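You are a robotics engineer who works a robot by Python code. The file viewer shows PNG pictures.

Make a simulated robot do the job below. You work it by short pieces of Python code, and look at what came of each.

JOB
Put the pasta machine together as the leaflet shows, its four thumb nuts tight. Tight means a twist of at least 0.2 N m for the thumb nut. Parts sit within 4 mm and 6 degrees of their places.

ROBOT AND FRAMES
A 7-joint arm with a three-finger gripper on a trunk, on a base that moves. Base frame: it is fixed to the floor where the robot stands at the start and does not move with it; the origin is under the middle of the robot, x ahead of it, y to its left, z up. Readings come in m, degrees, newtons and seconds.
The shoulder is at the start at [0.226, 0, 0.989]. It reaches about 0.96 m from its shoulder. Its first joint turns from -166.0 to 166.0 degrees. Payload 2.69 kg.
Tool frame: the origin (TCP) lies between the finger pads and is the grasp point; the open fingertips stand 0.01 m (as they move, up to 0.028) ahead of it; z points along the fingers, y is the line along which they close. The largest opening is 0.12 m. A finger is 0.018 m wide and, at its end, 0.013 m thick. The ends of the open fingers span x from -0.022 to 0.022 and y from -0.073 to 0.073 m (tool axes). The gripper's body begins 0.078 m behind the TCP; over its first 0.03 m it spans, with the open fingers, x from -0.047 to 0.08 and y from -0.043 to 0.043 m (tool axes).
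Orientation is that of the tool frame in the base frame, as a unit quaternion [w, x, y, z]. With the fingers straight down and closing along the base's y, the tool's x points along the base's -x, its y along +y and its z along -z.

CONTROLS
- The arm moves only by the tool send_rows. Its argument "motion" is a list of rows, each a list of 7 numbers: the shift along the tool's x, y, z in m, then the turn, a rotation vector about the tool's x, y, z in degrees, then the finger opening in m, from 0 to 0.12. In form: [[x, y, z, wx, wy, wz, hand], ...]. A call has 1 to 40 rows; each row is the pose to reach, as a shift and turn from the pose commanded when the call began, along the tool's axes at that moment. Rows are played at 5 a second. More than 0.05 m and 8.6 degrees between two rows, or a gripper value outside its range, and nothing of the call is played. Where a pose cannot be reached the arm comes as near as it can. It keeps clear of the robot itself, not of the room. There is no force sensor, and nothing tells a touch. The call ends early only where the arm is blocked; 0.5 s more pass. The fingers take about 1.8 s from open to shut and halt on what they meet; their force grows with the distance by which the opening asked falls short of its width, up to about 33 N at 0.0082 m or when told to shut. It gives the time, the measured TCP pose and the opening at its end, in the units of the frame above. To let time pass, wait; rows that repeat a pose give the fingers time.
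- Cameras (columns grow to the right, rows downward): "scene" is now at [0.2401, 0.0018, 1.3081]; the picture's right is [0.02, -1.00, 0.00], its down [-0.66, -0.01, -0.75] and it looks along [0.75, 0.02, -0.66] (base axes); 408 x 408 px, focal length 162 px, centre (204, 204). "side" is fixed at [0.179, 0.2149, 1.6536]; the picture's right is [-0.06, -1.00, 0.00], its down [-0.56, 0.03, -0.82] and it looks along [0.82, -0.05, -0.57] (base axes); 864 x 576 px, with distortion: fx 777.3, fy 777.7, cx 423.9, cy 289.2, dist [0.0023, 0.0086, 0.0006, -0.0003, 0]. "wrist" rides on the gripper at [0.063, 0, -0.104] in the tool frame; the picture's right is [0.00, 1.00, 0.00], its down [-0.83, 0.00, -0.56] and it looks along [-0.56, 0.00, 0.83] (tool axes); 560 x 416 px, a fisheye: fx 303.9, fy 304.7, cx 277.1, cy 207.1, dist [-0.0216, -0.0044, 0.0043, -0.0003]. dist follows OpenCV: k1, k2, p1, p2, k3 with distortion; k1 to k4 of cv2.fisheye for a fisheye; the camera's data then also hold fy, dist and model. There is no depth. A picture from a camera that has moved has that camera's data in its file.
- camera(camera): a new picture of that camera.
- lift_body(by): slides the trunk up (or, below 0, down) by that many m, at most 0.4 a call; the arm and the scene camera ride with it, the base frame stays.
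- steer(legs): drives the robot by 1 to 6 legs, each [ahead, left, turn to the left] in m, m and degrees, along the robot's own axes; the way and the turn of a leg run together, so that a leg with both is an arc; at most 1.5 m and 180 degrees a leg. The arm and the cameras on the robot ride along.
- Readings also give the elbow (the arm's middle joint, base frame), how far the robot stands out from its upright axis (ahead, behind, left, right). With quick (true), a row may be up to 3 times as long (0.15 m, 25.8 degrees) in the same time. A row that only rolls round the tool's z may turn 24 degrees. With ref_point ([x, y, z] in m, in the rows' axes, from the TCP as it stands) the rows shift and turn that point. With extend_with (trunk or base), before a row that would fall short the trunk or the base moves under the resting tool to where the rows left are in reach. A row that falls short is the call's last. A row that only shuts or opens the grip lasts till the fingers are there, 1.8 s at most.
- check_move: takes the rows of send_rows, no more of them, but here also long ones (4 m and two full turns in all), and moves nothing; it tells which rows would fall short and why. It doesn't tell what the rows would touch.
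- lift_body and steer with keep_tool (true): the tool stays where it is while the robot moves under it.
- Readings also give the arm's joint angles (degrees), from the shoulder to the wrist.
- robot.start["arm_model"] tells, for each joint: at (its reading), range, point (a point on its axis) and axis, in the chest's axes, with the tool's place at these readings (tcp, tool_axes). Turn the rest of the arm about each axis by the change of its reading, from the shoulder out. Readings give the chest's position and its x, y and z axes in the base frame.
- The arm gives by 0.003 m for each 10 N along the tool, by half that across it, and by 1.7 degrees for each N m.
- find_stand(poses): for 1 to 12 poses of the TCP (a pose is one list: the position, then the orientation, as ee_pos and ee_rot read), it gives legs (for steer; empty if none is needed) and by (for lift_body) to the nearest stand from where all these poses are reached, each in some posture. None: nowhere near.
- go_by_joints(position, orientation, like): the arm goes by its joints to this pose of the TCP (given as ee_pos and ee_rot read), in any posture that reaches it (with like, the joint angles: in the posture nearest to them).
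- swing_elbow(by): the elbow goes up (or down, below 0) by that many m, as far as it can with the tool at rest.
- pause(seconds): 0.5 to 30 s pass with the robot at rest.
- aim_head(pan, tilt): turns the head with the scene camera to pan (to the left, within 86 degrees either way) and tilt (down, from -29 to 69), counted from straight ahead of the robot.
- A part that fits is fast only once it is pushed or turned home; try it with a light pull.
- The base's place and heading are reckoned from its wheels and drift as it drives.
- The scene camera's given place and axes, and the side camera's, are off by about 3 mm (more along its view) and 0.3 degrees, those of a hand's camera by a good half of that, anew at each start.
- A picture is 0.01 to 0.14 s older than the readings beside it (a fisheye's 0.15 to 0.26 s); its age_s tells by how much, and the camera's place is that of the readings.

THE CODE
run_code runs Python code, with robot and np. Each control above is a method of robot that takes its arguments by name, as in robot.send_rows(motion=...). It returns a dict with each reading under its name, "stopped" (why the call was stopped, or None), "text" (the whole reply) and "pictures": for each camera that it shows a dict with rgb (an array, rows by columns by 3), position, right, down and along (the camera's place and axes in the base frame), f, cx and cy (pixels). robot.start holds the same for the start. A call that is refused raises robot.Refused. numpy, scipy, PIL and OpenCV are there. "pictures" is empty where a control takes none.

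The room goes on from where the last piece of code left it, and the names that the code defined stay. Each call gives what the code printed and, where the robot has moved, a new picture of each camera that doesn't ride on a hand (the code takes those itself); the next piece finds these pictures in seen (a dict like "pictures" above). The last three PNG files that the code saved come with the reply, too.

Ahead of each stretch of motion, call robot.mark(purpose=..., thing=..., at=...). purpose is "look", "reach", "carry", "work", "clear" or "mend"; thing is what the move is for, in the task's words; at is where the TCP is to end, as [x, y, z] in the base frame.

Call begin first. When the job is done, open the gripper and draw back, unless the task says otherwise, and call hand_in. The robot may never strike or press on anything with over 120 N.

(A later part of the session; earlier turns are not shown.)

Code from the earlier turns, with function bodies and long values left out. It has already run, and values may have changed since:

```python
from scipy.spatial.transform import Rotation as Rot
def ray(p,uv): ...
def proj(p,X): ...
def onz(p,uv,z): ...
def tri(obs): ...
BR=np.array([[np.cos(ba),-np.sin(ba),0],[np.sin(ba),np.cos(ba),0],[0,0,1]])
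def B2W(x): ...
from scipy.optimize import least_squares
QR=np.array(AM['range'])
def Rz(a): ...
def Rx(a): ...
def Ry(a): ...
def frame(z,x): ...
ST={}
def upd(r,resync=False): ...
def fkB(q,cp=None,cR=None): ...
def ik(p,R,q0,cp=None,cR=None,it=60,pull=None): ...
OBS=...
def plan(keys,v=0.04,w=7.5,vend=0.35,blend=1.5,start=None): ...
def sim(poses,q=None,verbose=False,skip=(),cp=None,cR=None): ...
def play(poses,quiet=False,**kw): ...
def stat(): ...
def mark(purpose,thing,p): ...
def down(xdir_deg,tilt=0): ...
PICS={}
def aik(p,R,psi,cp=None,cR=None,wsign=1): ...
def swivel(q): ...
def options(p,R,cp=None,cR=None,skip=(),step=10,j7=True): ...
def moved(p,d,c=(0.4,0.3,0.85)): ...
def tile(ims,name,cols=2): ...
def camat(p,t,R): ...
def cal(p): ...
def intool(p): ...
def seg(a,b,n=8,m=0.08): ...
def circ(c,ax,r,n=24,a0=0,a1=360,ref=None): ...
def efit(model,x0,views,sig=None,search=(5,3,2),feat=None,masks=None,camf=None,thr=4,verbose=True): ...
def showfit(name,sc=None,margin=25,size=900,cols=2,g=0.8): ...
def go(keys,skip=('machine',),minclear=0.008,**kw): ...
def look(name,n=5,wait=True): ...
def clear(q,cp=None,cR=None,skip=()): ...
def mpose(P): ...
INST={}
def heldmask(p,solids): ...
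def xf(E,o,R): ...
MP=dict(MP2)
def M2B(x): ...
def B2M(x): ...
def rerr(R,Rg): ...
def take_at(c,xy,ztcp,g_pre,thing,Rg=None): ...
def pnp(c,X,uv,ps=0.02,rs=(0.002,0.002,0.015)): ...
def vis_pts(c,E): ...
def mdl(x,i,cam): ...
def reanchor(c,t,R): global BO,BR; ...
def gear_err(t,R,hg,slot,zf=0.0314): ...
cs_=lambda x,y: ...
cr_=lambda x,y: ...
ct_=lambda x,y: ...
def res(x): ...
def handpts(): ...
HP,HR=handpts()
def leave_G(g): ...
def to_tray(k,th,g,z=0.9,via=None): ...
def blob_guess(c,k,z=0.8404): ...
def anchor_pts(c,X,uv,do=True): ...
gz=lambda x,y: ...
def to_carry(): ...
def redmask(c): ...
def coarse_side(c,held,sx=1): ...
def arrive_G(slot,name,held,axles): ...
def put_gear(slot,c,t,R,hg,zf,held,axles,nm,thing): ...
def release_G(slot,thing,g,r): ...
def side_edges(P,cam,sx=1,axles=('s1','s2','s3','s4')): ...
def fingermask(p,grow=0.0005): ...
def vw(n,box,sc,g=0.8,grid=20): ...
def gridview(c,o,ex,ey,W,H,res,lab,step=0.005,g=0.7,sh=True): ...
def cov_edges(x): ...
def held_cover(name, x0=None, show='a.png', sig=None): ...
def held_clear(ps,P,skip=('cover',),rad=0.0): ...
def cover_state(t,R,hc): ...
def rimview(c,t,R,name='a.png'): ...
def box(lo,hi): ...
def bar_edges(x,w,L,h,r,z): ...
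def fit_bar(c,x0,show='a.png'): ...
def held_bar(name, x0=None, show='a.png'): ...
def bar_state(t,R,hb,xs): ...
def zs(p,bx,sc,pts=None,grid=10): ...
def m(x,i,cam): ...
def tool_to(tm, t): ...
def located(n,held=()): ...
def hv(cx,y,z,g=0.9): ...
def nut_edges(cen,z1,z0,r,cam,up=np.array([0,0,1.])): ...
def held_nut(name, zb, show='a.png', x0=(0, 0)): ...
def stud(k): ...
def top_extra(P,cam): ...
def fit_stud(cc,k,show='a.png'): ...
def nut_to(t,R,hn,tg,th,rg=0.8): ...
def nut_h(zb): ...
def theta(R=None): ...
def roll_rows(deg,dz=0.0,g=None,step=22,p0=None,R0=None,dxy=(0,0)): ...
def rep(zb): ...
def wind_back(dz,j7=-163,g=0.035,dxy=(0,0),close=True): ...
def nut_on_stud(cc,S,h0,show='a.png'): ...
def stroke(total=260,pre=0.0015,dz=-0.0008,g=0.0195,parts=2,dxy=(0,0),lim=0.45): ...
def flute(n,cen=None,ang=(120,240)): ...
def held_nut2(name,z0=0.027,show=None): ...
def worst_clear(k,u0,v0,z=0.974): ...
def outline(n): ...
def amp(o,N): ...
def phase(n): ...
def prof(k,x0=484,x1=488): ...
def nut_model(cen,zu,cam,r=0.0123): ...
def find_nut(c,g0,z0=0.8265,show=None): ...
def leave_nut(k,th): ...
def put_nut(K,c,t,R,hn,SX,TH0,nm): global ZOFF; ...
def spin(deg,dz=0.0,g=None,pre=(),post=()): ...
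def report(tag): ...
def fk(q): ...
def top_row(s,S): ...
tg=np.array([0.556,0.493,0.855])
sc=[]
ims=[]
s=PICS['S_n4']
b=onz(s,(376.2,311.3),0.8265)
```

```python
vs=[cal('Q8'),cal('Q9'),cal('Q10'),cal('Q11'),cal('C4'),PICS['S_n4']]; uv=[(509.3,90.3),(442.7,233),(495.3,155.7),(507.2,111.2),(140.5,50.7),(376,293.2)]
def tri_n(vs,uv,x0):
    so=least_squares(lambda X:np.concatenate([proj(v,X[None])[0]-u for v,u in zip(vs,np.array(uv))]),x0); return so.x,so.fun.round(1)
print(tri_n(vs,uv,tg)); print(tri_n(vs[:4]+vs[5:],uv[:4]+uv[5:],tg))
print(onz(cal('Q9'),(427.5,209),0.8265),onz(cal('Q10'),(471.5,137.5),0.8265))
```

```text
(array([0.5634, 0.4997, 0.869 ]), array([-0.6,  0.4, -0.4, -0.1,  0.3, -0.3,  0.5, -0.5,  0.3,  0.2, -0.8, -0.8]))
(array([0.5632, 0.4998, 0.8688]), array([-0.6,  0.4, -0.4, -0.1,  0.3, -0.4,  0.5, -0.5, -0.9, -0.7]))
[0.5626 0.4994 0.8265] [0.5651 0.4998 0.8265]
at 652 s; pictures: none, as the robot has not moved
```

```python
GR=np.array([0.5635,0.4997,0.8265])
OBS['wgrip']=(GR+[0,0,0.0215],np.eye(3),np.array([0.01,0.01,0.0215]))
OBS['rack']=(np.array([0.548,0.39,0.836]),np.eye(3),np.array([0.012,0.095,0.011]))
OBS['rack2']=(np.array([0.37,0.39,0.836]),np.eye(3),np.array([0.012,0.095,0.011]))
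def Rleft(roll=0): return Rx(roll)@frame([1,0,0],[0,-1,0])   # roll -90: camera up
print(Rleft(-90).round(2))
def showopt(p,R,cp=None,cR=None,skip=('machine',)):
    for o in options(p,R,cp,cR,skip=skip,step=15): 
        if o[0]==1: print('  ',o[0],o[1],o[2],o[3].round(0))
print('now psi',swivel(ST['q']),ST['q'],ST['cp'])
PD=M2B([-0.0843-0.0362,0.0382,-0.0156]); print('dial place',PD); showopt(PD,Rleft(0))
print('dial pick'); showopt([0.354,0.11,0.863],down(-60))
PC=M2B([-0.0843-0.05,0.0115,-0.0156]); print('crank place',PC); showopt(PC,Rleft(-90))
print('crank pick'); showopt([0.234,0.12,0.877],down(-90))
```

```text
[[ 0.  0.  1.]
 [-0. -1.  0.]
 [ 1. -0.  0.]]
now psi 87.36537095197093 [-37.1 104.4  75.  104.5  72.2 100.3  75.7] [ 0.6246 -0.221   1.0362]
dial place [0.7171 0.4272 0.9185]
   1 35 (0.031, 'hand-rack') [ -39.  113.  142.   85.  -52.   77. -135.]
   1 50 (0.031, 'hand-rack') [ -46.  106.  129.   85.  -38.   70. -142.]
   1 65 (0.031, 'hand-rack') [ -52.   97.  116.   85.  -24.   65. -152.]
   1 80 (0.031, 'hand-rack') [ -56.   88.  105.   85.   -8.   62. -163.]
   1 125 (-0.032, 'elbow-bench') [-55.  58.  71.  85.  39.  70. 166.]
dial pick
   1 -100 (-0.054, 'upper-leaf') [ 15.  85. -77. 131. -85. 103. -93.]
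   1 -85 (-0.052, 'elbow-leaf') [ 18.  99. -83. 131. -79.  90. -95.]
   1 -70 (0.024, 'elbow-leaf') [ 19. 112. -89. 131. -72.  76. -99.]
   1 65 (0.117, 'hand-bench') [-117.  117.   91.  131.   70.   72.  139.]
   1 80 (0.117, 'hand-bench') [-116.  103.   85.  131.   77.   85.  135.]
   1 95 (0.117, 'hand-bench') [-114.   90.   79.  131.   83.   99.  133.]
   1 110 (0.117, 'hand-bench') [-111.   76.   72.  131.   89.  112.  132.]
crank place [0.7033 0.4005 0.9185]
   1 35 (0.032, 'hand-rack') [-43. 115. 142.  91. -50.  77. 137.]
   1 50 (0.031, 'hand-rack') [-51. 107. 128.  91. -37.  69. 129.]
   1 65 (0.031, 'hand-rack') [-57.  98. 116.  91. -23.  64. 119.]
   1 80 (0.031, 'hand-rack') [-60.  88. 106.  91.  -7.  61. 108.]
   1 95 (0.031, 'hand-rack') [-62.  78.  95.  91.   9.  61.  96.]
   1 110 (0.013, 'elbow-bench') [-62.  67.  85.  91.  25.  65.  84.]
   1 125 (-0.039, 'elbow-bench') [-60.  57.  73.  91.  40.  70.  75.]
crank pick
   1 -100 (-0.006, 'upper-leaf') [ -3.  87. -77. 111. -88. 104. -65.]
   1 -85 (-0.017, 'elbow-leaf') [ -1.  99. -85. 111. -79.  91. -66.]
   1 -70 (0.028, 'elbow-leaf') [ -1. 112. -93. 111. -71.  79. -70.]
at 652 s; pictures: none, as the robot has not moved
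```

```python
print(QR[6]); showopt(PD,Rleft(180))
p0=ST['pc'].copy(); D1=np.array([0.3545,0.1095,0.905])
keys=[(p0+[0,0,0.035],None,0.036),(p0+[-0.06,0.005,0.055],down(-35),0.037),([0.56,0.29,1.02],down(15),0.04),([0.40,0.16,0.96],down(72),0.04),(D1+[0,0,0.015],down(90),0.04),(D1,down(90),0.04,0.6)]
ps=plan(keys,start=(p0,ST['Rc'],0.036)); q,e,cl=sim(ps,skip=('machine',)); print(len(ps),q.round(0),e,cl)
if e<0.002 and cl[0]>0.015:
    mark('clear','thumb nut',p0+[0,0,0.04])
    S=stud('LF'); INST['nutLF']=('cyl',[S[0],S[1],0.008],[S[0],S[1],0.0255],0.0125)
    if play([(p0,ST['Rc'],0.036)]+ps[:3],quiet=True):
        mark('reach','dial',[D1[0],D1[1],0.864]); play(ps[3:])
        c=look('D1'); vw('D1',(0,0,560,416),2).save('a.png')
```

```text
[-172.  172.]
   1 35 (0.032, 'hand-rack') [-39. 113. 142.  85. -52.  77.  45.]
   1 50 (0.032, 'hand-rack') [-46. 106. 129.  85. -38.  70.  38.]
   1 65 (0.032, 'hand-rack') [-52.  97. 116.  85. -24.  65.  28.]
   1 80 (0.032, 'hand-rack') [-56.  88. 105.  85.  -8.  62.  17.]
   1 95 (0.032, 'hand-rack') [-57.  78.  94.  85.   9.  62.   6.]
   1 110 (0.018, 'elbow-bench') [-57.  68.  83.  85.  25.  65.  -5.]
   1 125 (-0.032, 'elbow-bench') [-55.  58.  71.  85.  39.  70. -14.]
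24 [-116.  104.   78.  130.   72.   90.  -14.] 0.0 (0.021, 'hand-leaf', 0)
t 657.6 p [0.3528 0.1099 0.9063] err mm [-1.7  0.4  1.3] deg [-0.28 -0.23 -0.  ] w 0.04 q [-116.2  104.4   78.5  129.4   71.3   89.7  -14. ] elbow [ 0.295 -0.246  1.134] chest z 1.036
D1 tool [0.354  0.11   0.9059] vs cmd mm [-0.5  0.5  0.9] deg [-0.29 -0.1  -0.18] w 0.04
at 658 s; pictures: scene, side, a.png
```

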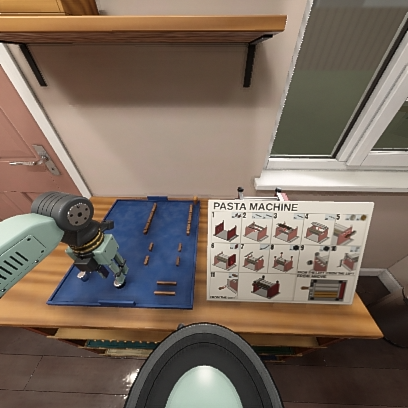

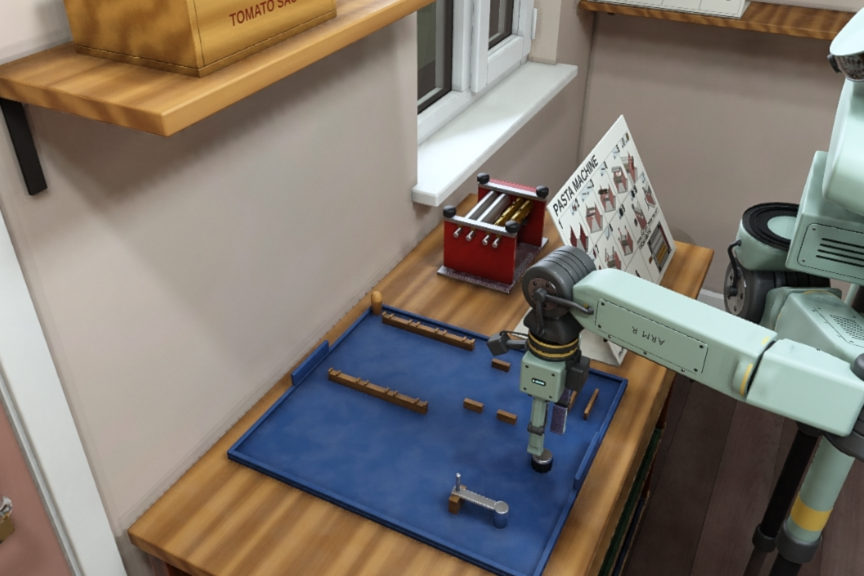

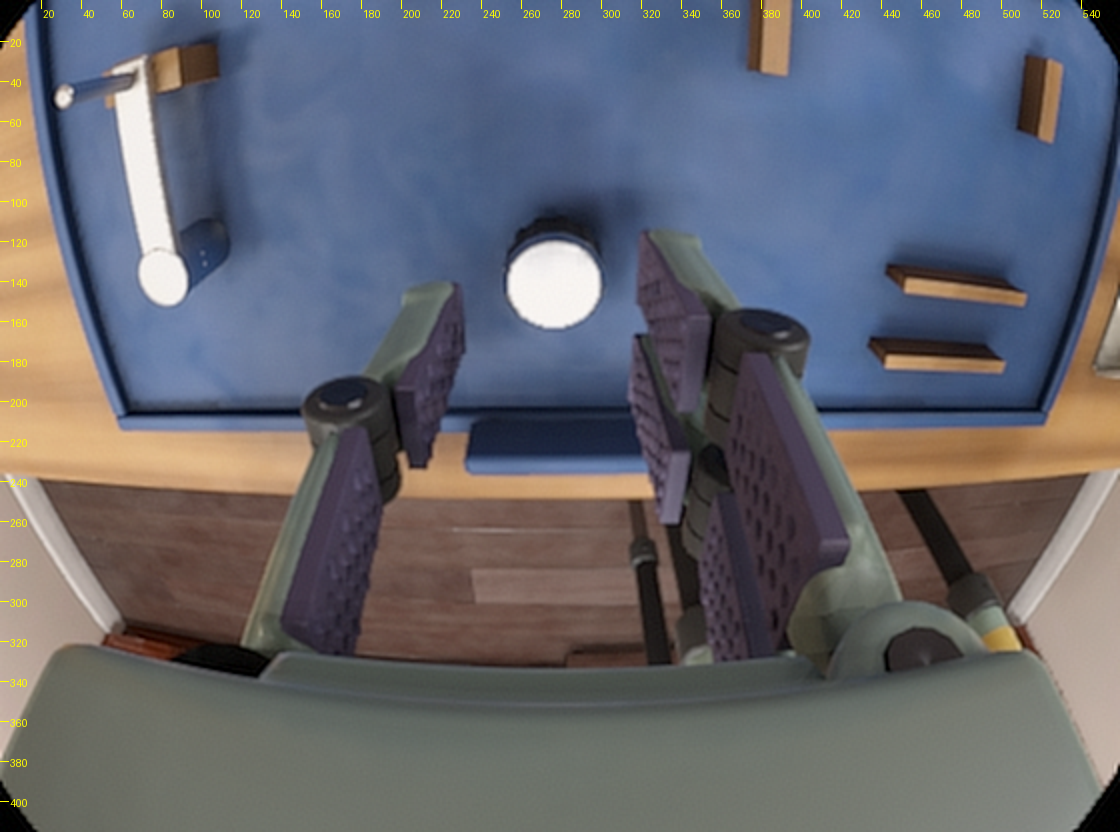

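```python
vw('D1',(240,95,315,175),11,g=0.5,grid=10).save('a.png')
vw('D1',(15,10,135,165),7,g=0.8,grid=10).save('b.png')
def dial_model(x,i,cam):
    d=cam-np.array([x[0],x[1],0]); d[2]=0
    return np.vstack([circ([x[0],x[1],x[2]],[0,0,1],x[3],16,-80,80,ref=d),circ([x[0],x[1],x[2]-0.0003],[0,0,1],x[5],16,110,250,ref=d),circ([x[0],x[1],0.8265],[0,0,1],x[4],16,-70,70,ref=d)])
x=efit(dial_model,[0.354,0.1095,0.8467,0.013,0.014,0.0135],[c],[.003,.003,.0005,.001,.001,.001],search=(3,2,1.3),masks=[None]); showfit('c.png',size=700,g=0.6)
```

```text
n 15 med px 0.49 x [0.354  0.1079 0.8467 0.0138 0.0141 0.0131] sd [0.0002 0.0004 0.0005 0.0002 0.0004 0.0003]
at 658 s; pictures: a.png, b.png, c.png
```

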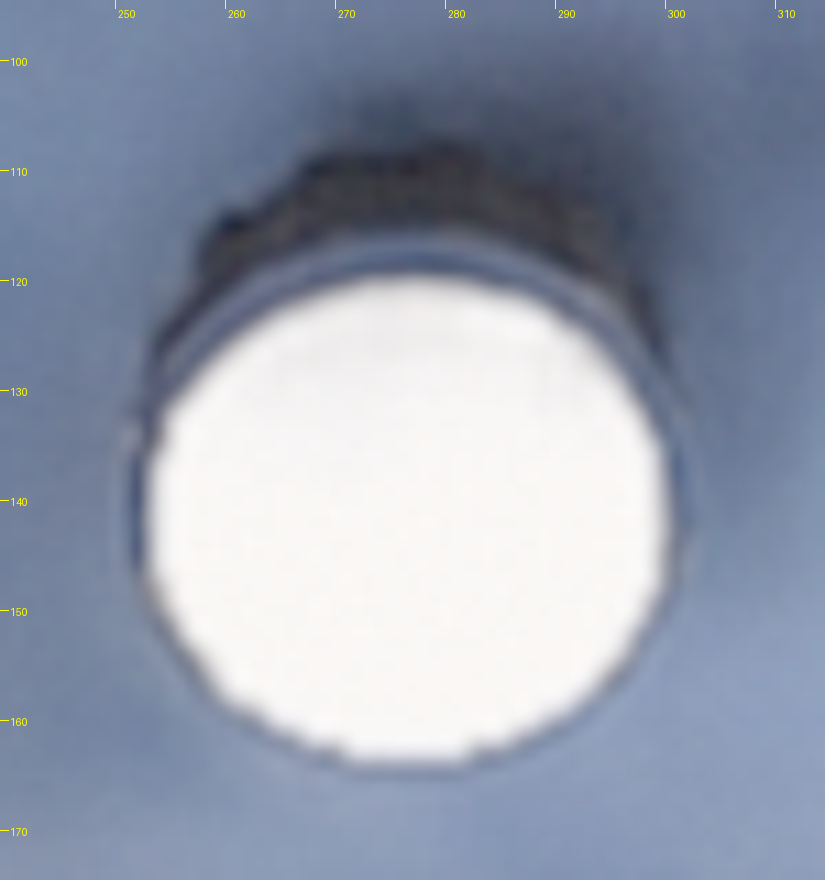

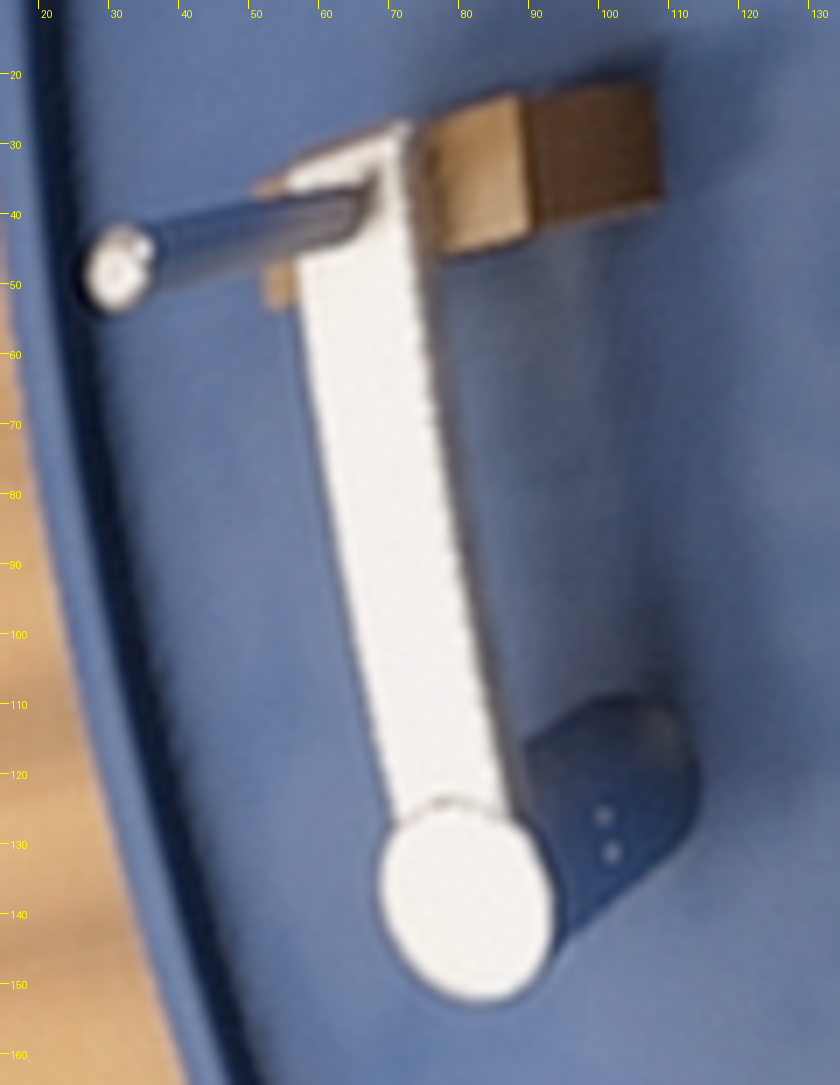

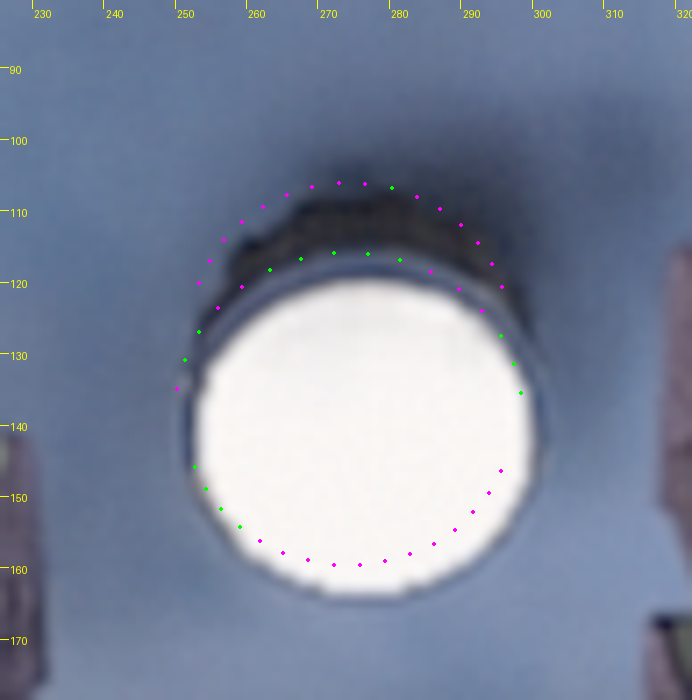

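```python
g0=onz(c,(276.6,141.7),0.8467); print(g0)
x=efit(lambda x,i,cam:circ([x[0],x[1],0.8467],[0,0,1],x[2],30),[g0[0],g0[1],0.0135],[c],[.003,.003,.001],search=(2.5,1.5),masks=[None]); showfit('a.png',size=600,g=0.6)
for z in (0.8265,0.828,0.830): print('foot edge',z,np.linalg.norm(onz(c,(276.6,108),z)[:2]-x[:2]))
print(tri([(c,(276.6,141.7)),(cal('R1'),(470.3,284.3)),(PICS['S_n4'],(541.8,454))]))
print('hub',tri([(c,(81.2,138.3)),(PICS['S_n4'],(501,507.3))]), 'pin',tri([(c,(31,48.3)),(PICS['S_n4'],(457.8,473.7))]))
print('hub foot',onz(c,(103,121.5),0.8265))
for z in (0.8565,0.8585,0.8605): print(z,'hub',onz(c,(81.2,138.3),z),'arm',[onz(c,u,z-0.001).round(4) for u in ((70.5,125),(86,125),(55.5,36),(72,28))])
tile([vw('R1',(445,255,495,305),12,grid=10),vw(PICS['S_n4'],(520,435,570,485),12,grid=10)],'b.png')
```

```text
[0.3553 0.1062 0.8467]
n 30 med px 0.09 x [0.3553 0.1058 0.0133] sd [0.0001 0.0001 0.    ]
foot edge 0.8265 0.014913198116486899
foot edge 0.828 0.015325811759625102
foot edge 0.83 0.01587596432052494
(array([0.3544, 0.1079, 0.8469]), [[-1.5, -2.7], [0.7, 0.4], [1.0, 0.2]])
hub (array([0.2346, 0.1201, 0.8566]), [[-0.9, -1.7], [1.0, 0.1]]) pin (array([0.235 , 0.1825, 0.8866]), [[-0.8, -1.8], [0.8, 0.3]])
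hub foot [0.2347 0.1192 0.8265]
0.8565 hub [0.2349 0.1189 0.8565] arm [array([0.2279, 0.1283, 0.8555]), array([0.2405, 0.1268, 0.8555]), array([0.2277, 0.1859, 0.8555]), array([0.2412, 0.1873, 0.8555])]
0.8585 hub [0.2365 0.1196 0.8585] arm [array([0.2295, 0.1289, 0.8575]), array([0.242 , 0.1273, 0.8575]), array([0.2294, 0.1857, 0.8575]), array([0.2427, 0.1871, 0.8575])]
0.8605 hub [0.2381 0.1203 0.8605] arm [array([0.2312, 0.1294, 0.8595]), array([0.2435, 0.1279, 0.8595]), array([0.2311, 0.1855, 0.8595]), array([0.2442, 0.1869, 0.8595])]
at 658 s; pictures: a.png, b.png
```

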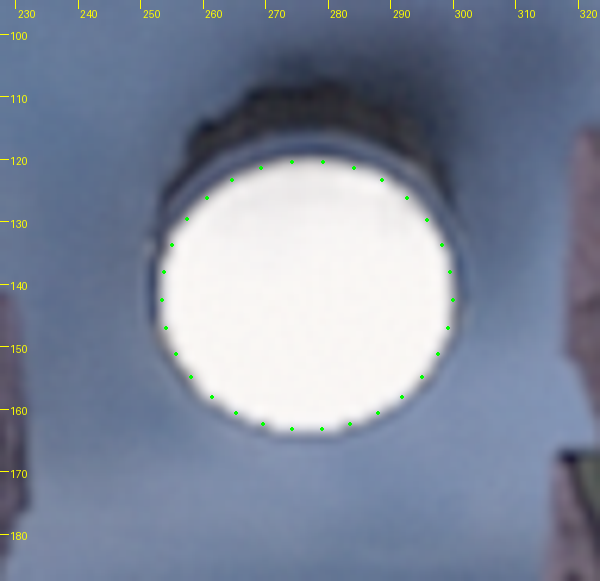

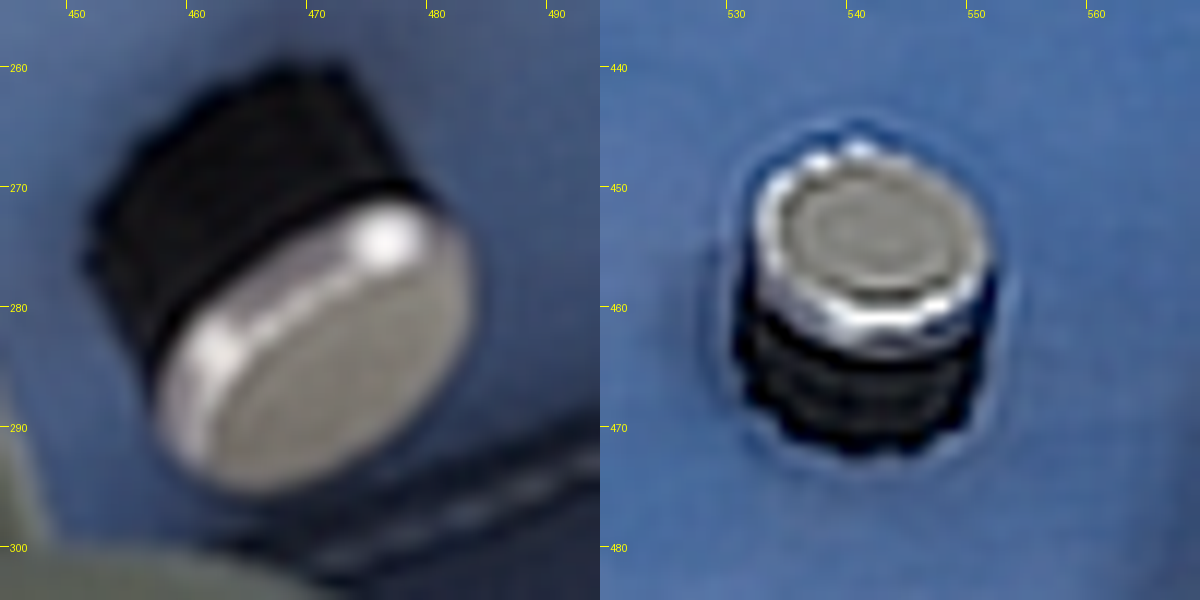

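```python
DX=x.copy()
take_at(c,DX,0.8633,0.040,'dial',down(90))
c2=look('D2',wait=False); zt=c2['t'][2]-0.8467; print('top face at tool z',zt)
hd=efit(lambda x,i,cam:np.vstack([circ([x[0],x[1],zt],[0,0,1],x[2],14,-55,55,ref=[1,0,0]),circ([x[0],x[1],zt],[0,0,1],x[2],14,125,235,ref=[1,0,0])]),[0,0,0.0133],[intool('D2')],[.003,.003,.0005],search=(4,2,1.3),masks=[None]); showfit('a.png',margin=35,size=800,g=0.6)
```

```text
rows 5 clear (0.117, 'hand-bench', 4) | t 659.4 p [0.3559 0.1054 0.864 ] err mm [0.  0.1 1.6] deg [-0.   -0.28 -0.34] w 0.04 q [-116.9  101.7   84.   132.1   77.2   86.2  -14.8] elbow [ 0.296 -0.254  1.115] chest z 1.036
t 660.4 p [0.356  0.1054 0.8637] err mm [0.1 0.2 1.3] deg [-0.05  0.29 -0.24] w 0.0286 q [-116.8  101.9   84.1  132.4   77.6   86.2  -15.2] elbow [ 0.297 -0.256  1.116] chest z 1.036
D2 tool [0.3563 0.1053 0.8638] vs cmd mm [0.5 0.  1.4] deg [-0.12  0.2  -0.36] w 0.0286
top face at tool z 0.017056808466610507
n 28 med px 0.08 x [-0.0001  0.0003  0.0133] sd [0.     0.0001 0.    ]
at 660 s; pictures: scene, side, a.png
```

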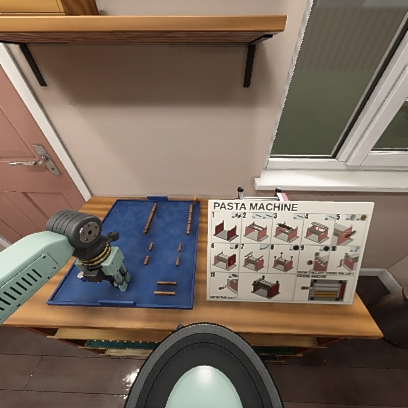

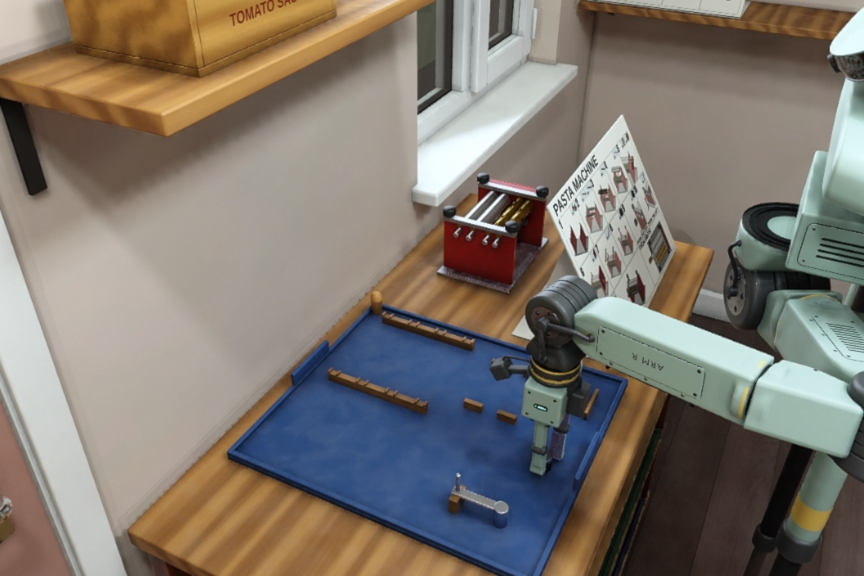

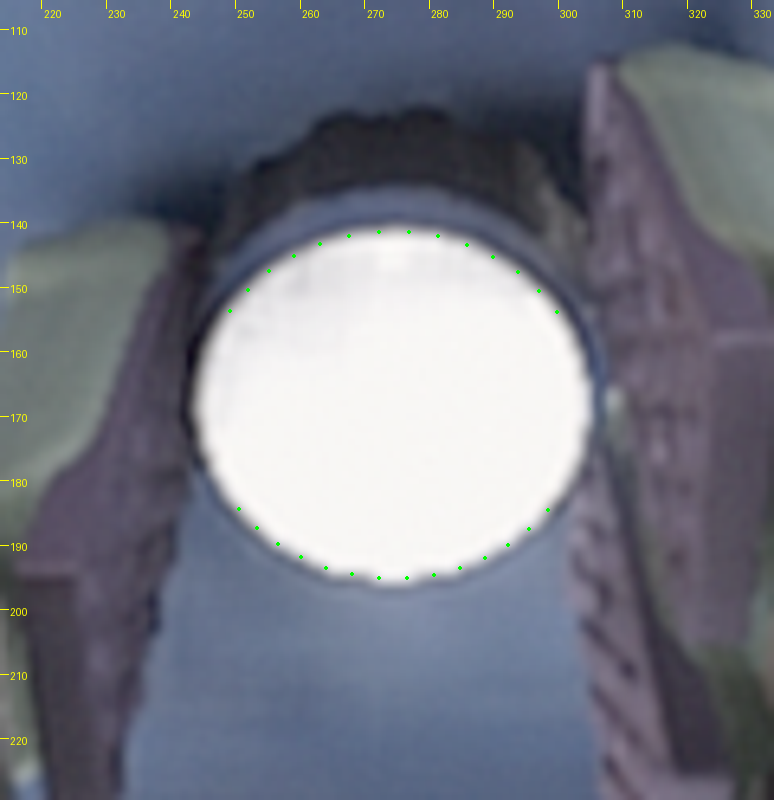

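```python
zf=zt+0.0202; hD=np.array([hd[0],hd[1],zf]); RD=Rleft(180)
PH=M2B([-0.102-0.050-zf,0.0382,-0.0156]); p0=ST['pc']
keys=[(p0+[0,0,0.035],None,None),([0.44,0.24,0.955],Ry(-38)@down(90),None),([0.57,0.40,0.945],Ry(-82)@down(90),None),(PH+[-0.025,0,0.004],RD,None),(PH,RD,None,0.6)]
ps=plan(keys); print(len(ps),sim(ps,verbose=True))
```

```text
0 [0.356 0.105 0.865] [-117.  102.   84.  132.   77.   86.  -15.] 0.0 (0.12, 'hand-bench') [ 0.3  -0.25  1.11]
1 [0.357 0.107 0.882] [-117.  103.   81.  131.   74.   88.  -15.] 0.0 (0.136, 'hand-bench') [ 0.3  -0.25  1.12]
2 [0.366 0.122 0.903] [-114.  103.   79.  128.   69.   89.  -14.] 0.0 (0.155, 'hand-bench') [ 0.29 -0.24  1.12]
3 [0.382 0.148 0.915] [-110.  102.   79.  122.   62.   90.  -14.] 0.0 (0.161, 'hand-bench') [ 0.28 -0.21  1.12]
4 [0.399 0.174 0.927] [-105.  100.   79.  117.   57.   91.  -14.] 0.0 (0.165, 'hand-bench') [ 0.27 -0.18  1.11]
5 [0.414 0.198 0.937] [-101.   99.   79.  112.   52.   91.  -14.] 0.0 (0.163, 'hand-rack2') [ 0.27 -0.16  1.1 ]
6 [0.43  0.224 0.948] [-96.  96.  79. 107.  48.  91. -14.] 0.0 (0.153, 'hand-rack2') [ 0.27 -0.13  1.08]
7 [0.449 0.251 0.953] [-92.  94.  79. 103.  44.  90. -14.] 0.0 (0.141, 'hand-rack2') [ 0.26 -0.1   1.07]
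8 [0.471 0.278 0.953] [-88.  90.  80.  99.  41.  89. -14.] 0.0 (0.127, 'hand-rack2') [ 0.26 -0.08  1.04]
9 [0.491 0.302 0.951] [-84.  87.  80.  95.  38.  87. -14.] 0.0 (0.117, 'hand-rack2') [ 0.27 -0.05  1.02]
10 [0.513 0.329 0.949] [-80.  83.  80.  91.  35.  86. -13.] 0.0 (0.108, 'hand-rack2') [ 0.28 -0.03  1.  ]
11 [0.535 0.357 0.948] [-75.  80.  80.  87.  32.  84. -12.] 0.0 (0.089, 'elbow-bench') [ 0.29 -0.    0.98]
12 [0.555 0.381 0.946] [-71.  76.  79.  83.  30.  83. -11.] 0.0 (0.068, 'elbow-bench') [0.3  0.02 0.96]
13 [0.58  0.404 0.94 ] [-67.  72.  79.  80.  28.  81.  -9.] 0.0 (0.046, 'elbow-bench') [0.32 0.04 0.93]
14 [0.61  0.42  0.929] [-63.  69.  79.  78.  27.  79.  -7.] 0.0 (0.026, 'elbow-bench') [0.34 0.06 0.91]
15 [0.636 0.427 0.921] [-61.  67.  79.  78.  26.  77.  -6.] 0.0 (0.014, 'elbow-bench') [0.35 0.07 0.9 ]
16 [0.647 0.427 0.919] [-60.  67.  79.  79.  27.  75.  -6.] 0.0 (0.012, 'elbow-bench') [0.35 0.07 0.9 ]
17 [0.648 0.427 0.919] [-60.  67.  79.  79.  27.  75.  -6.] 0.0 (0.011, 'elbow-bench') [0.35 0.07 0.9 ]
18 (array([-60.1486,  66.5092,  79.0744,  79.3685,  26.71  ,  74.9807,  -5.7745]), np.float64(0.0), (0.011, 'elbow-bench', 17))
at 660 s; pictures: none, as the robot has not moved
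```

```python
print(QR.T, swivel(ST['q']))
for psi in (82,70,62):
    q0=aik(ST['p'],ST['R'],psi); 
    for nm,kk in (('as is',keys),
              ('early',[(p0+[0,0,0.035],None,None),([0.45,0.17,0.97],Ry(-60)@down(90),None),([0.57,0.38,0.955],Ry(-88)@down(90),None),(PH+[-0.025,0,0.004],RD,None),(PH,RD,None,0.6)]),
              ('late',[(p0+[0,0,0.035],None,None),([0.43,0.32,0.93],Ry(-15)@down(90),None),([0.57,0.42,0.935],Ry(-75)@down(90),None),(PH+[-0.025,0,0.004],RD,None),(PH,RD,None,0.6)])):
        pp=plan(kk); q,e,cl=sim(pp,q=q0); print(psi,nm,q0.round(0),fkB(q0)[2][3].round(3),len(pp),q.round(0),round(swivel(q)),cl)
# joint-space line
qa,_=ik(p0+[0,0.0,0.05],ST['Rc'],ST['q']); qb=aik(PH+[-0.02,0,0.015],RD,65)
for f in np.linspace(0,1,11):
    q=qa+f*(qb-qa); t_,R_,pts,_=fkB(q); print(round(f,1),t_.round(3),R_[:,2].round(2),clear(q),pts[3].round(2))
```

```text
[[-164.  -66. -147.    2. -164. -115. -172.]
 [ 164.  124.  147.  147.  164.  115.  172.]] 81.35530684376484
82 as is [-117.  101.   84.  133.   78.   87.  -15.] [ 0.295 -0.252  1.111] 18 [-60.  66.  79.  79.  27.  75.  -6.] 114 (0.01, 'elbow-bench', 16)
82 early [-117.  101.   84.  133.   78.   87.  -15.] [ 0.295 -0.252  1.111] 21 [-61.  69.  82.  79.  24.  74.  -4.] 110 (0.022, 'elbow-bench', 19)
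82 late [-117.  101.   84.  133.   78.   87.  -15.] [ 0.295 -0.252  1.111] 21 [-59.  64.  75.  79.  31.  76.  -8.] 118 (-0.003, 'elbow-bench', 20)
70 as is [-118.  112.   88.  133.   73.   76.  -13.] [ 0.314 -0.247  1.174] 18 [-61.  71.  85.  79.  19.  73.  -1.] 106 (0.027, 'wrist-rack2', 15)
70 early [-118.  112.   88.  133.   73.   76.  -13.] [ 0.314 -0.247  1.174] 21 [-61.  74.  88.  79.  16.  72.   1.] 102 (0.026, 'wrist-rack2', 18)
70 late [-118.  112.   88.  133.   73.   76.  -13.] [ 0.314 -0.247  1.174] 21 [-61.  69.  82.  79.  23.  74.  -3.] 109 (0.024, 'elbow-bench', 19)
62 as is [-118.  120.   91.  133.   69.   69.  -10.] [ 0.331 -0.238  1.213] 18 [-61.  75.  89.  79.  14.  72.   2.] 100 (0.027, 'wrist-rack2', 15)
62 early [-118.  120.   91.  133.   69.   69.  -10.] [ 0.331 -0.238  1.213] 21 [-61.  77.  92.  79.  11.  72.   5.] 97 (0.026, 'wrist-rack2', 18)
62 late [-118.  120.   91.  133.   69.   69.  -10.] [ 0.331 -0.238  1.213] 21 [-61.  72.  86.  79.  18.  73.  -0.] 104 (0.027, 'wrist-rack2', 18)
0.0 [0.356 0.105 0.912] [-0.    0.01 -1.  ] (0.167, 'hand-bench') [ 0.3  -0.25  1.14]
0.1 [0.39  0.13  0.904] [ 0.2  -0.03 -0.98] (0.149, 'hand-bench') [ 0.29 -0.22  1.13]
0.2 [0.424 0.155 0.901] [ 0.39 -0.08 -0.92] (0.135, 'hand-bench') [ 0.28 -0.18  1.12]
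0.3 [0.457 0.181 0.904] [ 0.55 -0.12 -0.82] (0.123, 'hand-bench') [ 0.27 -0.15  1.12]
0.4 [0.488 0.209 0.909] [ 0.69 -0.15 -0.71] (0.104, 'hand-rack2') [ 0.27 -0.11  1.11]
0.5 [0.517 0.24  0.917] [ 0.8  -0.17 -0.58] (0.096, 'hand-rack2') [ 0.27 -0.07  1.1 ]
0.6 [0.542 0.273 0.924] [ 0.88 -0.17 -0.44] (0.096, 'hand-rack2') [ 0.28 -0.04  1.09]
0.7 [0.566 0.309 0.93 ] [ 0.94 -0.15 -0.31] (0.087, 'hand-rack') [ 0.29 -0.    1.09]
0.8 [0.588 0.347 0.934] [ 0.97 -0.12 -0.19] (0.069, 'hand-rack') [0.3  0.03 1.08]
0.9 [0.609 0.387 0.935] [ 0.99 -0.06 -0.09] (0.053, 'hand-rack') [0.32 0.07 1.07]
1.0 [0.628 0.427 0.934] [1. 0. 0.] (0.037, 'wrist-rack2') [0.34 0.1  1.07]
at 660 s; pictures: none, as the robot has not moved
```

```python
def joint_line(qa,qb,skip=(),verbose=False):
    worst=(9,''); zmin=9
    for f in np.linspace(0,1,25):
        q=qa+f*(qb-qa); t_,R_,pts,_=fkB(q); cl=clear(q,skip=skip); zmin=min(zmin,t_[2])
        if verbose: print(round(f,2),t_.round(3),R_[:,2].round(2),cl,pts[3].round(2))
        if cl[0]<worst[0]: worst=cl+(round(f,2),)
    return worst,round(zmin,3)
qa,_=ik(p0+[0,0.005,0.065],ST['Rc'],ST['q']); qb=aik(PH,RD,68); print(qb.round(0),joint_line(qa,qb))
```

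```text
[-57.  95. 114.  79. -17.  73.  24.] ((0.027, 'hand-rack', np.float64(1.0)), np.float64(0.914))
at 660 s; pictures: none, as the robot has not moved
```

```python
def by_joints(p,R,like):
    qw=Rot.from_matrix(BR@R).as_quat(); r=robot.go_by_joints(position=[float(v) for v in B2W(p)],orientation=[float(v) for v in np.r_[qw[3],qw[:3]]],like=[float(v) for v in like])
    ST['pc']=np.array(p,float); ST['Rc']=R.copy(); upd(r)
    if r['stopped']: print('STOPPED',r['stopped'],r['text']); upd(r,True); return False
    stat(); return True
mark('carry','dial',M2B([-0.0843-zf,0.0382,-0.0156]))
if go([(p0+[0,0.005,0.065],None,None)],v=0.03,blend=1.0):
    if by_joints(PH,RD,qb):
        print(ST['r']['text']); c=look('D3'); vw('D3',(0,0,560,416),2.4).save('a.png')
```

```text
rows 4 clear (0.123, 'hand-bench', 0) | t 661.7 p [0.3574 0.1121 0.9288] err mm [1.6 1.8 1.4] deg [-0.2   0.25 -0.24] w 0.0286 q [-116.3  106.    75.3  128.7   68.7   90.9  -14. ] elbow [ 0.3   -0.248  1.144] chest z 1.036
t 665.1 p [0.6496 0.4267 0.9207] err mm [ 1.2 -0.5  2.2] deg [0.2  0.16 0.15] w 0.0286 q [-57.9  93.  111.1  79.6 -13.9  71.8  21.3] elbow [0.335 0.095 1.043] chest z 1.035
time: 665.1
ee_pos: [1.2589, 0.1111, 0.9207]
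ee_rot: [0.594, 0.597, 0.38, 0.381]
gripper_width: 0.0286
joint angles: [-57.9, 93.0, 111.1, 79.6, -13.9, 71.8, 21.3]
elbow: [0.8338, -0.0572, 1.043]
trunk travel left (down, up): [-0.615, -0.001]
robot x, y, heading: [0.9108, -0.5828, 65.5]
stands out: [0.862, 0.306, 0.358, 0.306]
chest position: [0.9627, -0.4661, 1.0351]
chest axes: [[0.4131, 0.9107, 0.0001], [-0.9107, 0.4131, 0.0], [0.0, 0.0, 1.0]]
head pan, tilt: [1.3, 41.3]
D3 tool [0.6489 0.4267 0.9206] vs cmd mm [ 0.5 -0.6  2.1] deg [ 0.3   0.09 -0.01] w 0.0286
at 666 s; pictures: scene, side, a.png
```

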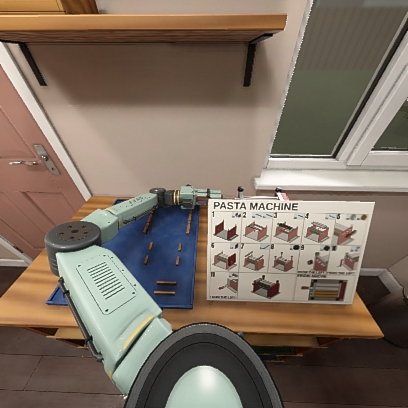

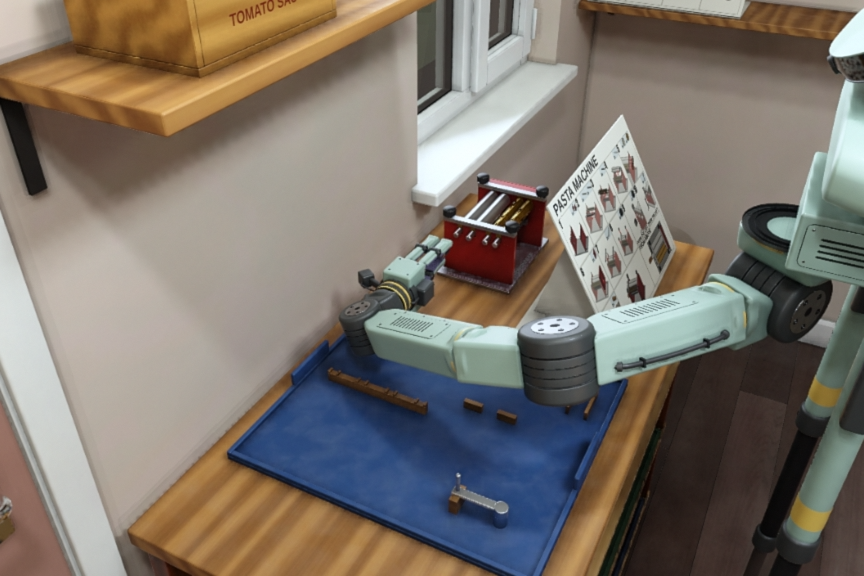

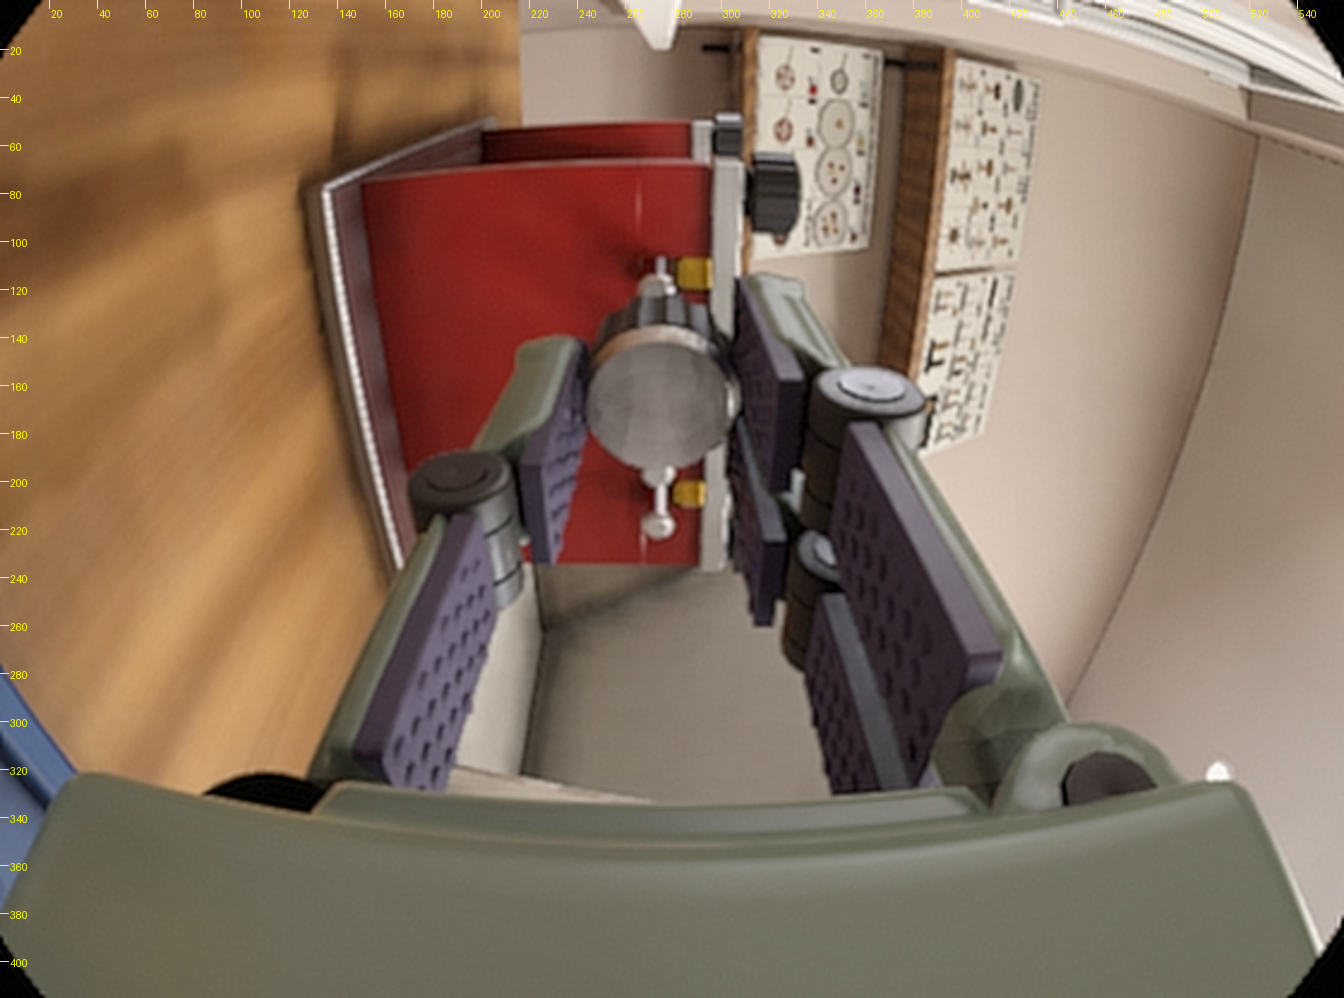

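```python
def left_edges(P,cm,axles,ax):
    G,T,L,H=[P[k] for k in ('G','T','L','H')]; xo=-(G+T); E=[]
    E+=[seg([xo,L,-0.004],[xo,L,-H+0.004],18,0.03),seg([xo,-L,-0.004],[xo,-L,-H+0.004],18,0.03),seg([xo,-L+0.004,-H],[xo,L-0.004,-H],18,0.03)]
    E+=[seg([-0.0854,-0.048,0.008],[-0.0854,0.048,0.008],12,0.03)]
    for a,b in ((0.047,0.069),(0.019,0.031),(-0.012,0.004),(-0.069,-0.048)): E.append(seg([xo,a,0],[xo,b,0],5,0.08))
    if cm[1]>L+0.01: E.append(seg([G,L,-0.004],[G,L,-H+0.006],10,0.05))
    for k in axles: E.append(circ([-ax[k]+0.0017,P['a'+k],P['az']],[1,0,0],0.005,16))
    return np.vstack(E)
AX={k:0.1018 for k in ('s1','s2','s3','s4')}
def fit_left(c,held,axles=('s1','s3','s4'),search=(4,2.5,1.4),cs=(.003,.003,.003,.003,.002,.004),show='a.png',extra=None):
    o,R=mpose(MP); cm=R.T@(c['position']-o); E=left_edges(MP,cm,axles,AX)
    if extra is not None: E=np.vstack([E,extra])
    x=efit(lambda x,i,cam:xf(E,o,R),[0]*6,[c],list(cs),search,masks=[heldmask(c,held)],camf=lambda x,i,v:moved(v,x,v['t']),thr=5,verbose=False)
    t=c['t']+x[:3]; Rt=Rot.from_rotvec(x[3:]).as_matrix()@c['Rt']
    print('left fit: n',efit.last[3][0][2].sum(),'corr mm',(x[:3]*1000).round(1),'deg',np.degrees(x[3:]).round(2),'tool in frame',B2M(t).round(4))
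    if show: showfit(show,margin=10,size=1000)
    return t,Rt
HD=[('cyl',[0,0,zt],[0,0,zf],0.0152)]
t,R=fit_left(c,HD)
def ax_err(t,R,h,slot,Rg):
    e=B2M(t+R@h)-[0,MP['a'+slot],MP['az']]; print('face x',e[0].round(4),'off axis (y,z) mm',(e[1:]*1000).round(2),'tilt',rerr(R,Rz(MP['yaw'])@Rg)); return e
e=ax_err(t,R,hD,'s1',RD)
hd2=efit(lambda x,i,cam:np.vstack([circ([x[0],x[1],zt],[0,0,1],x[2],14,-55,55,ref=[1,0,0]),circ([x[0],x[1],zt],[0,0,1],x[2],14,125,235,ref=[1,0,0])]),[0,0,0.0133],[intool('D3')],[.003,.003,.0005],search=(2,1.3),masks=[None])
tile([vw('D2',(235,100,315,205),7,g=0.6),vw('D3',(235,100,315,205),7,g=0.6)],'b.png')
```

```text
left fit: n 82 corr mm [ 1.  -1.3 -1.2] deg [-0.24  0.07  0.25] tool in frame [-0.1877  0.0363 -0.0147]
face x -0.1505 off axis (y,z) mm [-1.83  1.18] tilt [0.06 0.16 0.27]
n 25 med px 0.18 x [-0.0003  0.0003  0.0133] sd [0.0001 0.0001 0.    ]
at 666 s; pictures: a.png, b.png
```

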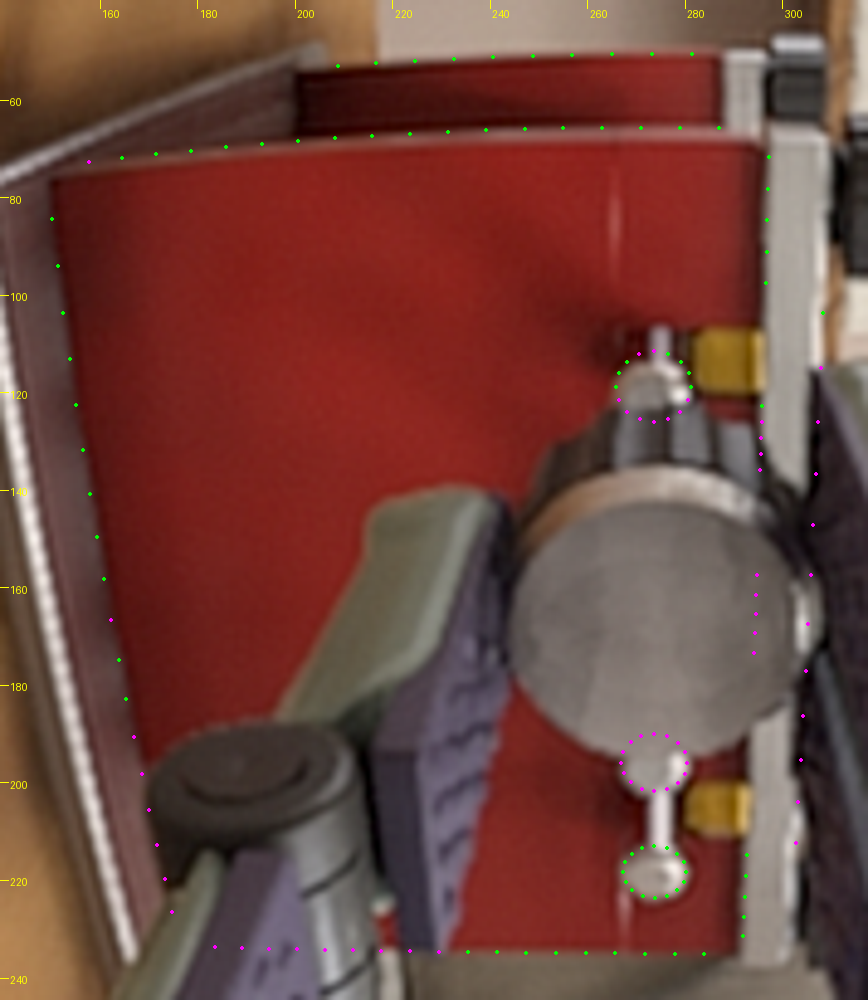

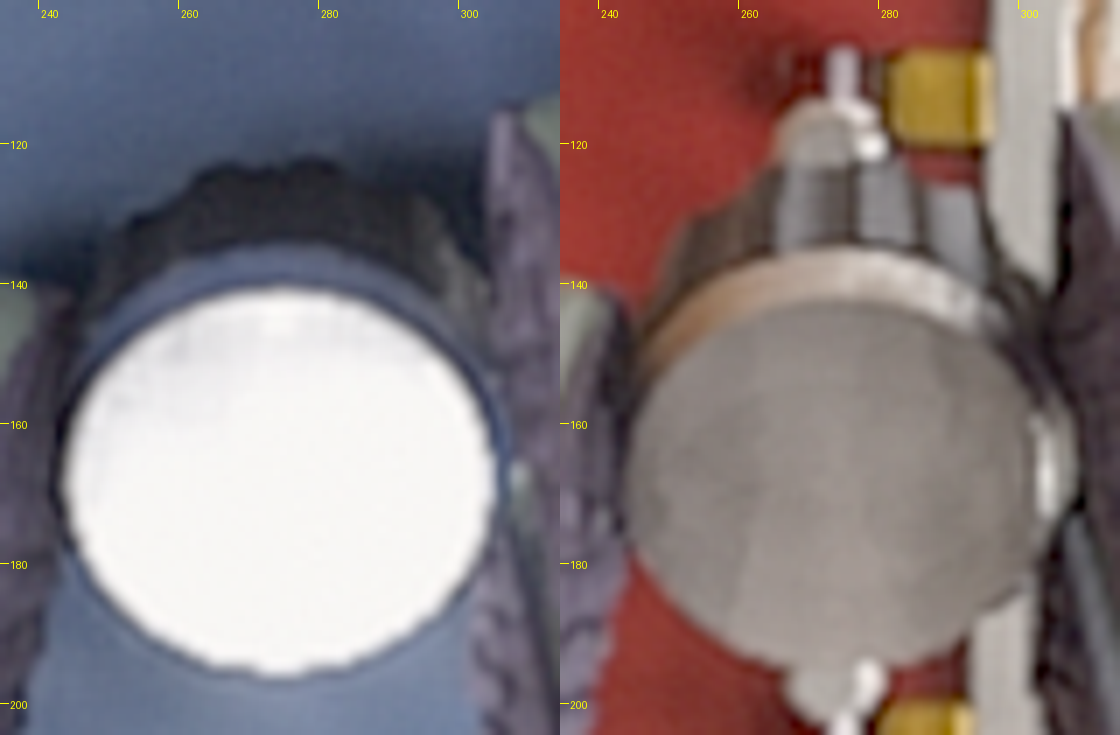

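```python
def left_edges(P,cm,axles,ax):
    G,T,L,H=[P[k] for k in ('G','T','L','H')]; xo=-(G+T); E=[]
    xr=-G if cm[1]>L+0.005 else xo; xf_=-G if cm[1]<-L-0.005 else xo
    E+=[seg([xr,L,-0.004],[xr,L,-H+0.004],18,0.03),seg([xf_,-L,-0.004],[xf_,-L,-H+0.004],18,0.03),seg([xo,-L+0.004,-H],[xo,L-0.004,-H],18,0.03)]
    E+=[seg([-0.0854,-0.048,0.008],[-0.0854,0.048,0.008],12,0.03)]
    for a,b in ((0.047,0.069),(0.019,0.031),(-0.012,0.004),(-0.069,-0.048)): E.append(seg([-0.0854,a,0],[-0.0854,b,0],5,0.08))
    if cm[1]>L+0.01: E.append(seg([G,L,-0.004],[G,L,-H+0.006],10,0.05))
    for k in axles: E.append(circ([-ax[k]+0.0017,P['a'+k],P['az']],[1,0,0],0.005,16))
    return np.vstack(E)
t,R=fit_left(c,HD); hD=np.array([-0.0002,0.0003,zf]); e=ax_err(t,R,hD,'s1',RD)
cc=camat(PICS['D3'],t,R)
# axle ends seen directly
for k,u in (('s1',(273.3,119.5)),('s4',(273.6,218.6))):
    d=ray(cc,u); o=cc['position']; X=o+d*(M2B([-0.101,0,0])[0]-o[0])/d[0]; print(k,B2M(X).round(4),MP['a'+k],MP['az'])
gv=gridview(cc,M2B([-0.101,0.06,0.0]),[0,-1,0],[0,0,-1],0.12,0.035,0.0001,((0.06,-1),(0.0,-1))); gv.save('b.png')
```

```text
left fit: n 82 corr mm [ 0.4  0.3 -1.2] deg [-0.2  -0.   -0.09] tool in frame [-0.1884  0.0379 -0.0146]
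face x -0.1511 off axis (y,z) mm [-0.52  1.25] tilt [ 0.11  0.09 -0.07]
s1 [-0.101   0.0389 -0.0157] 0.0382 -0.015648093879357533
s4 [-0.101  -0.04   -0.0156] -0.040662504782125734 -0.015648093879357533
at 666 s; pictures: a.png, b.png
```

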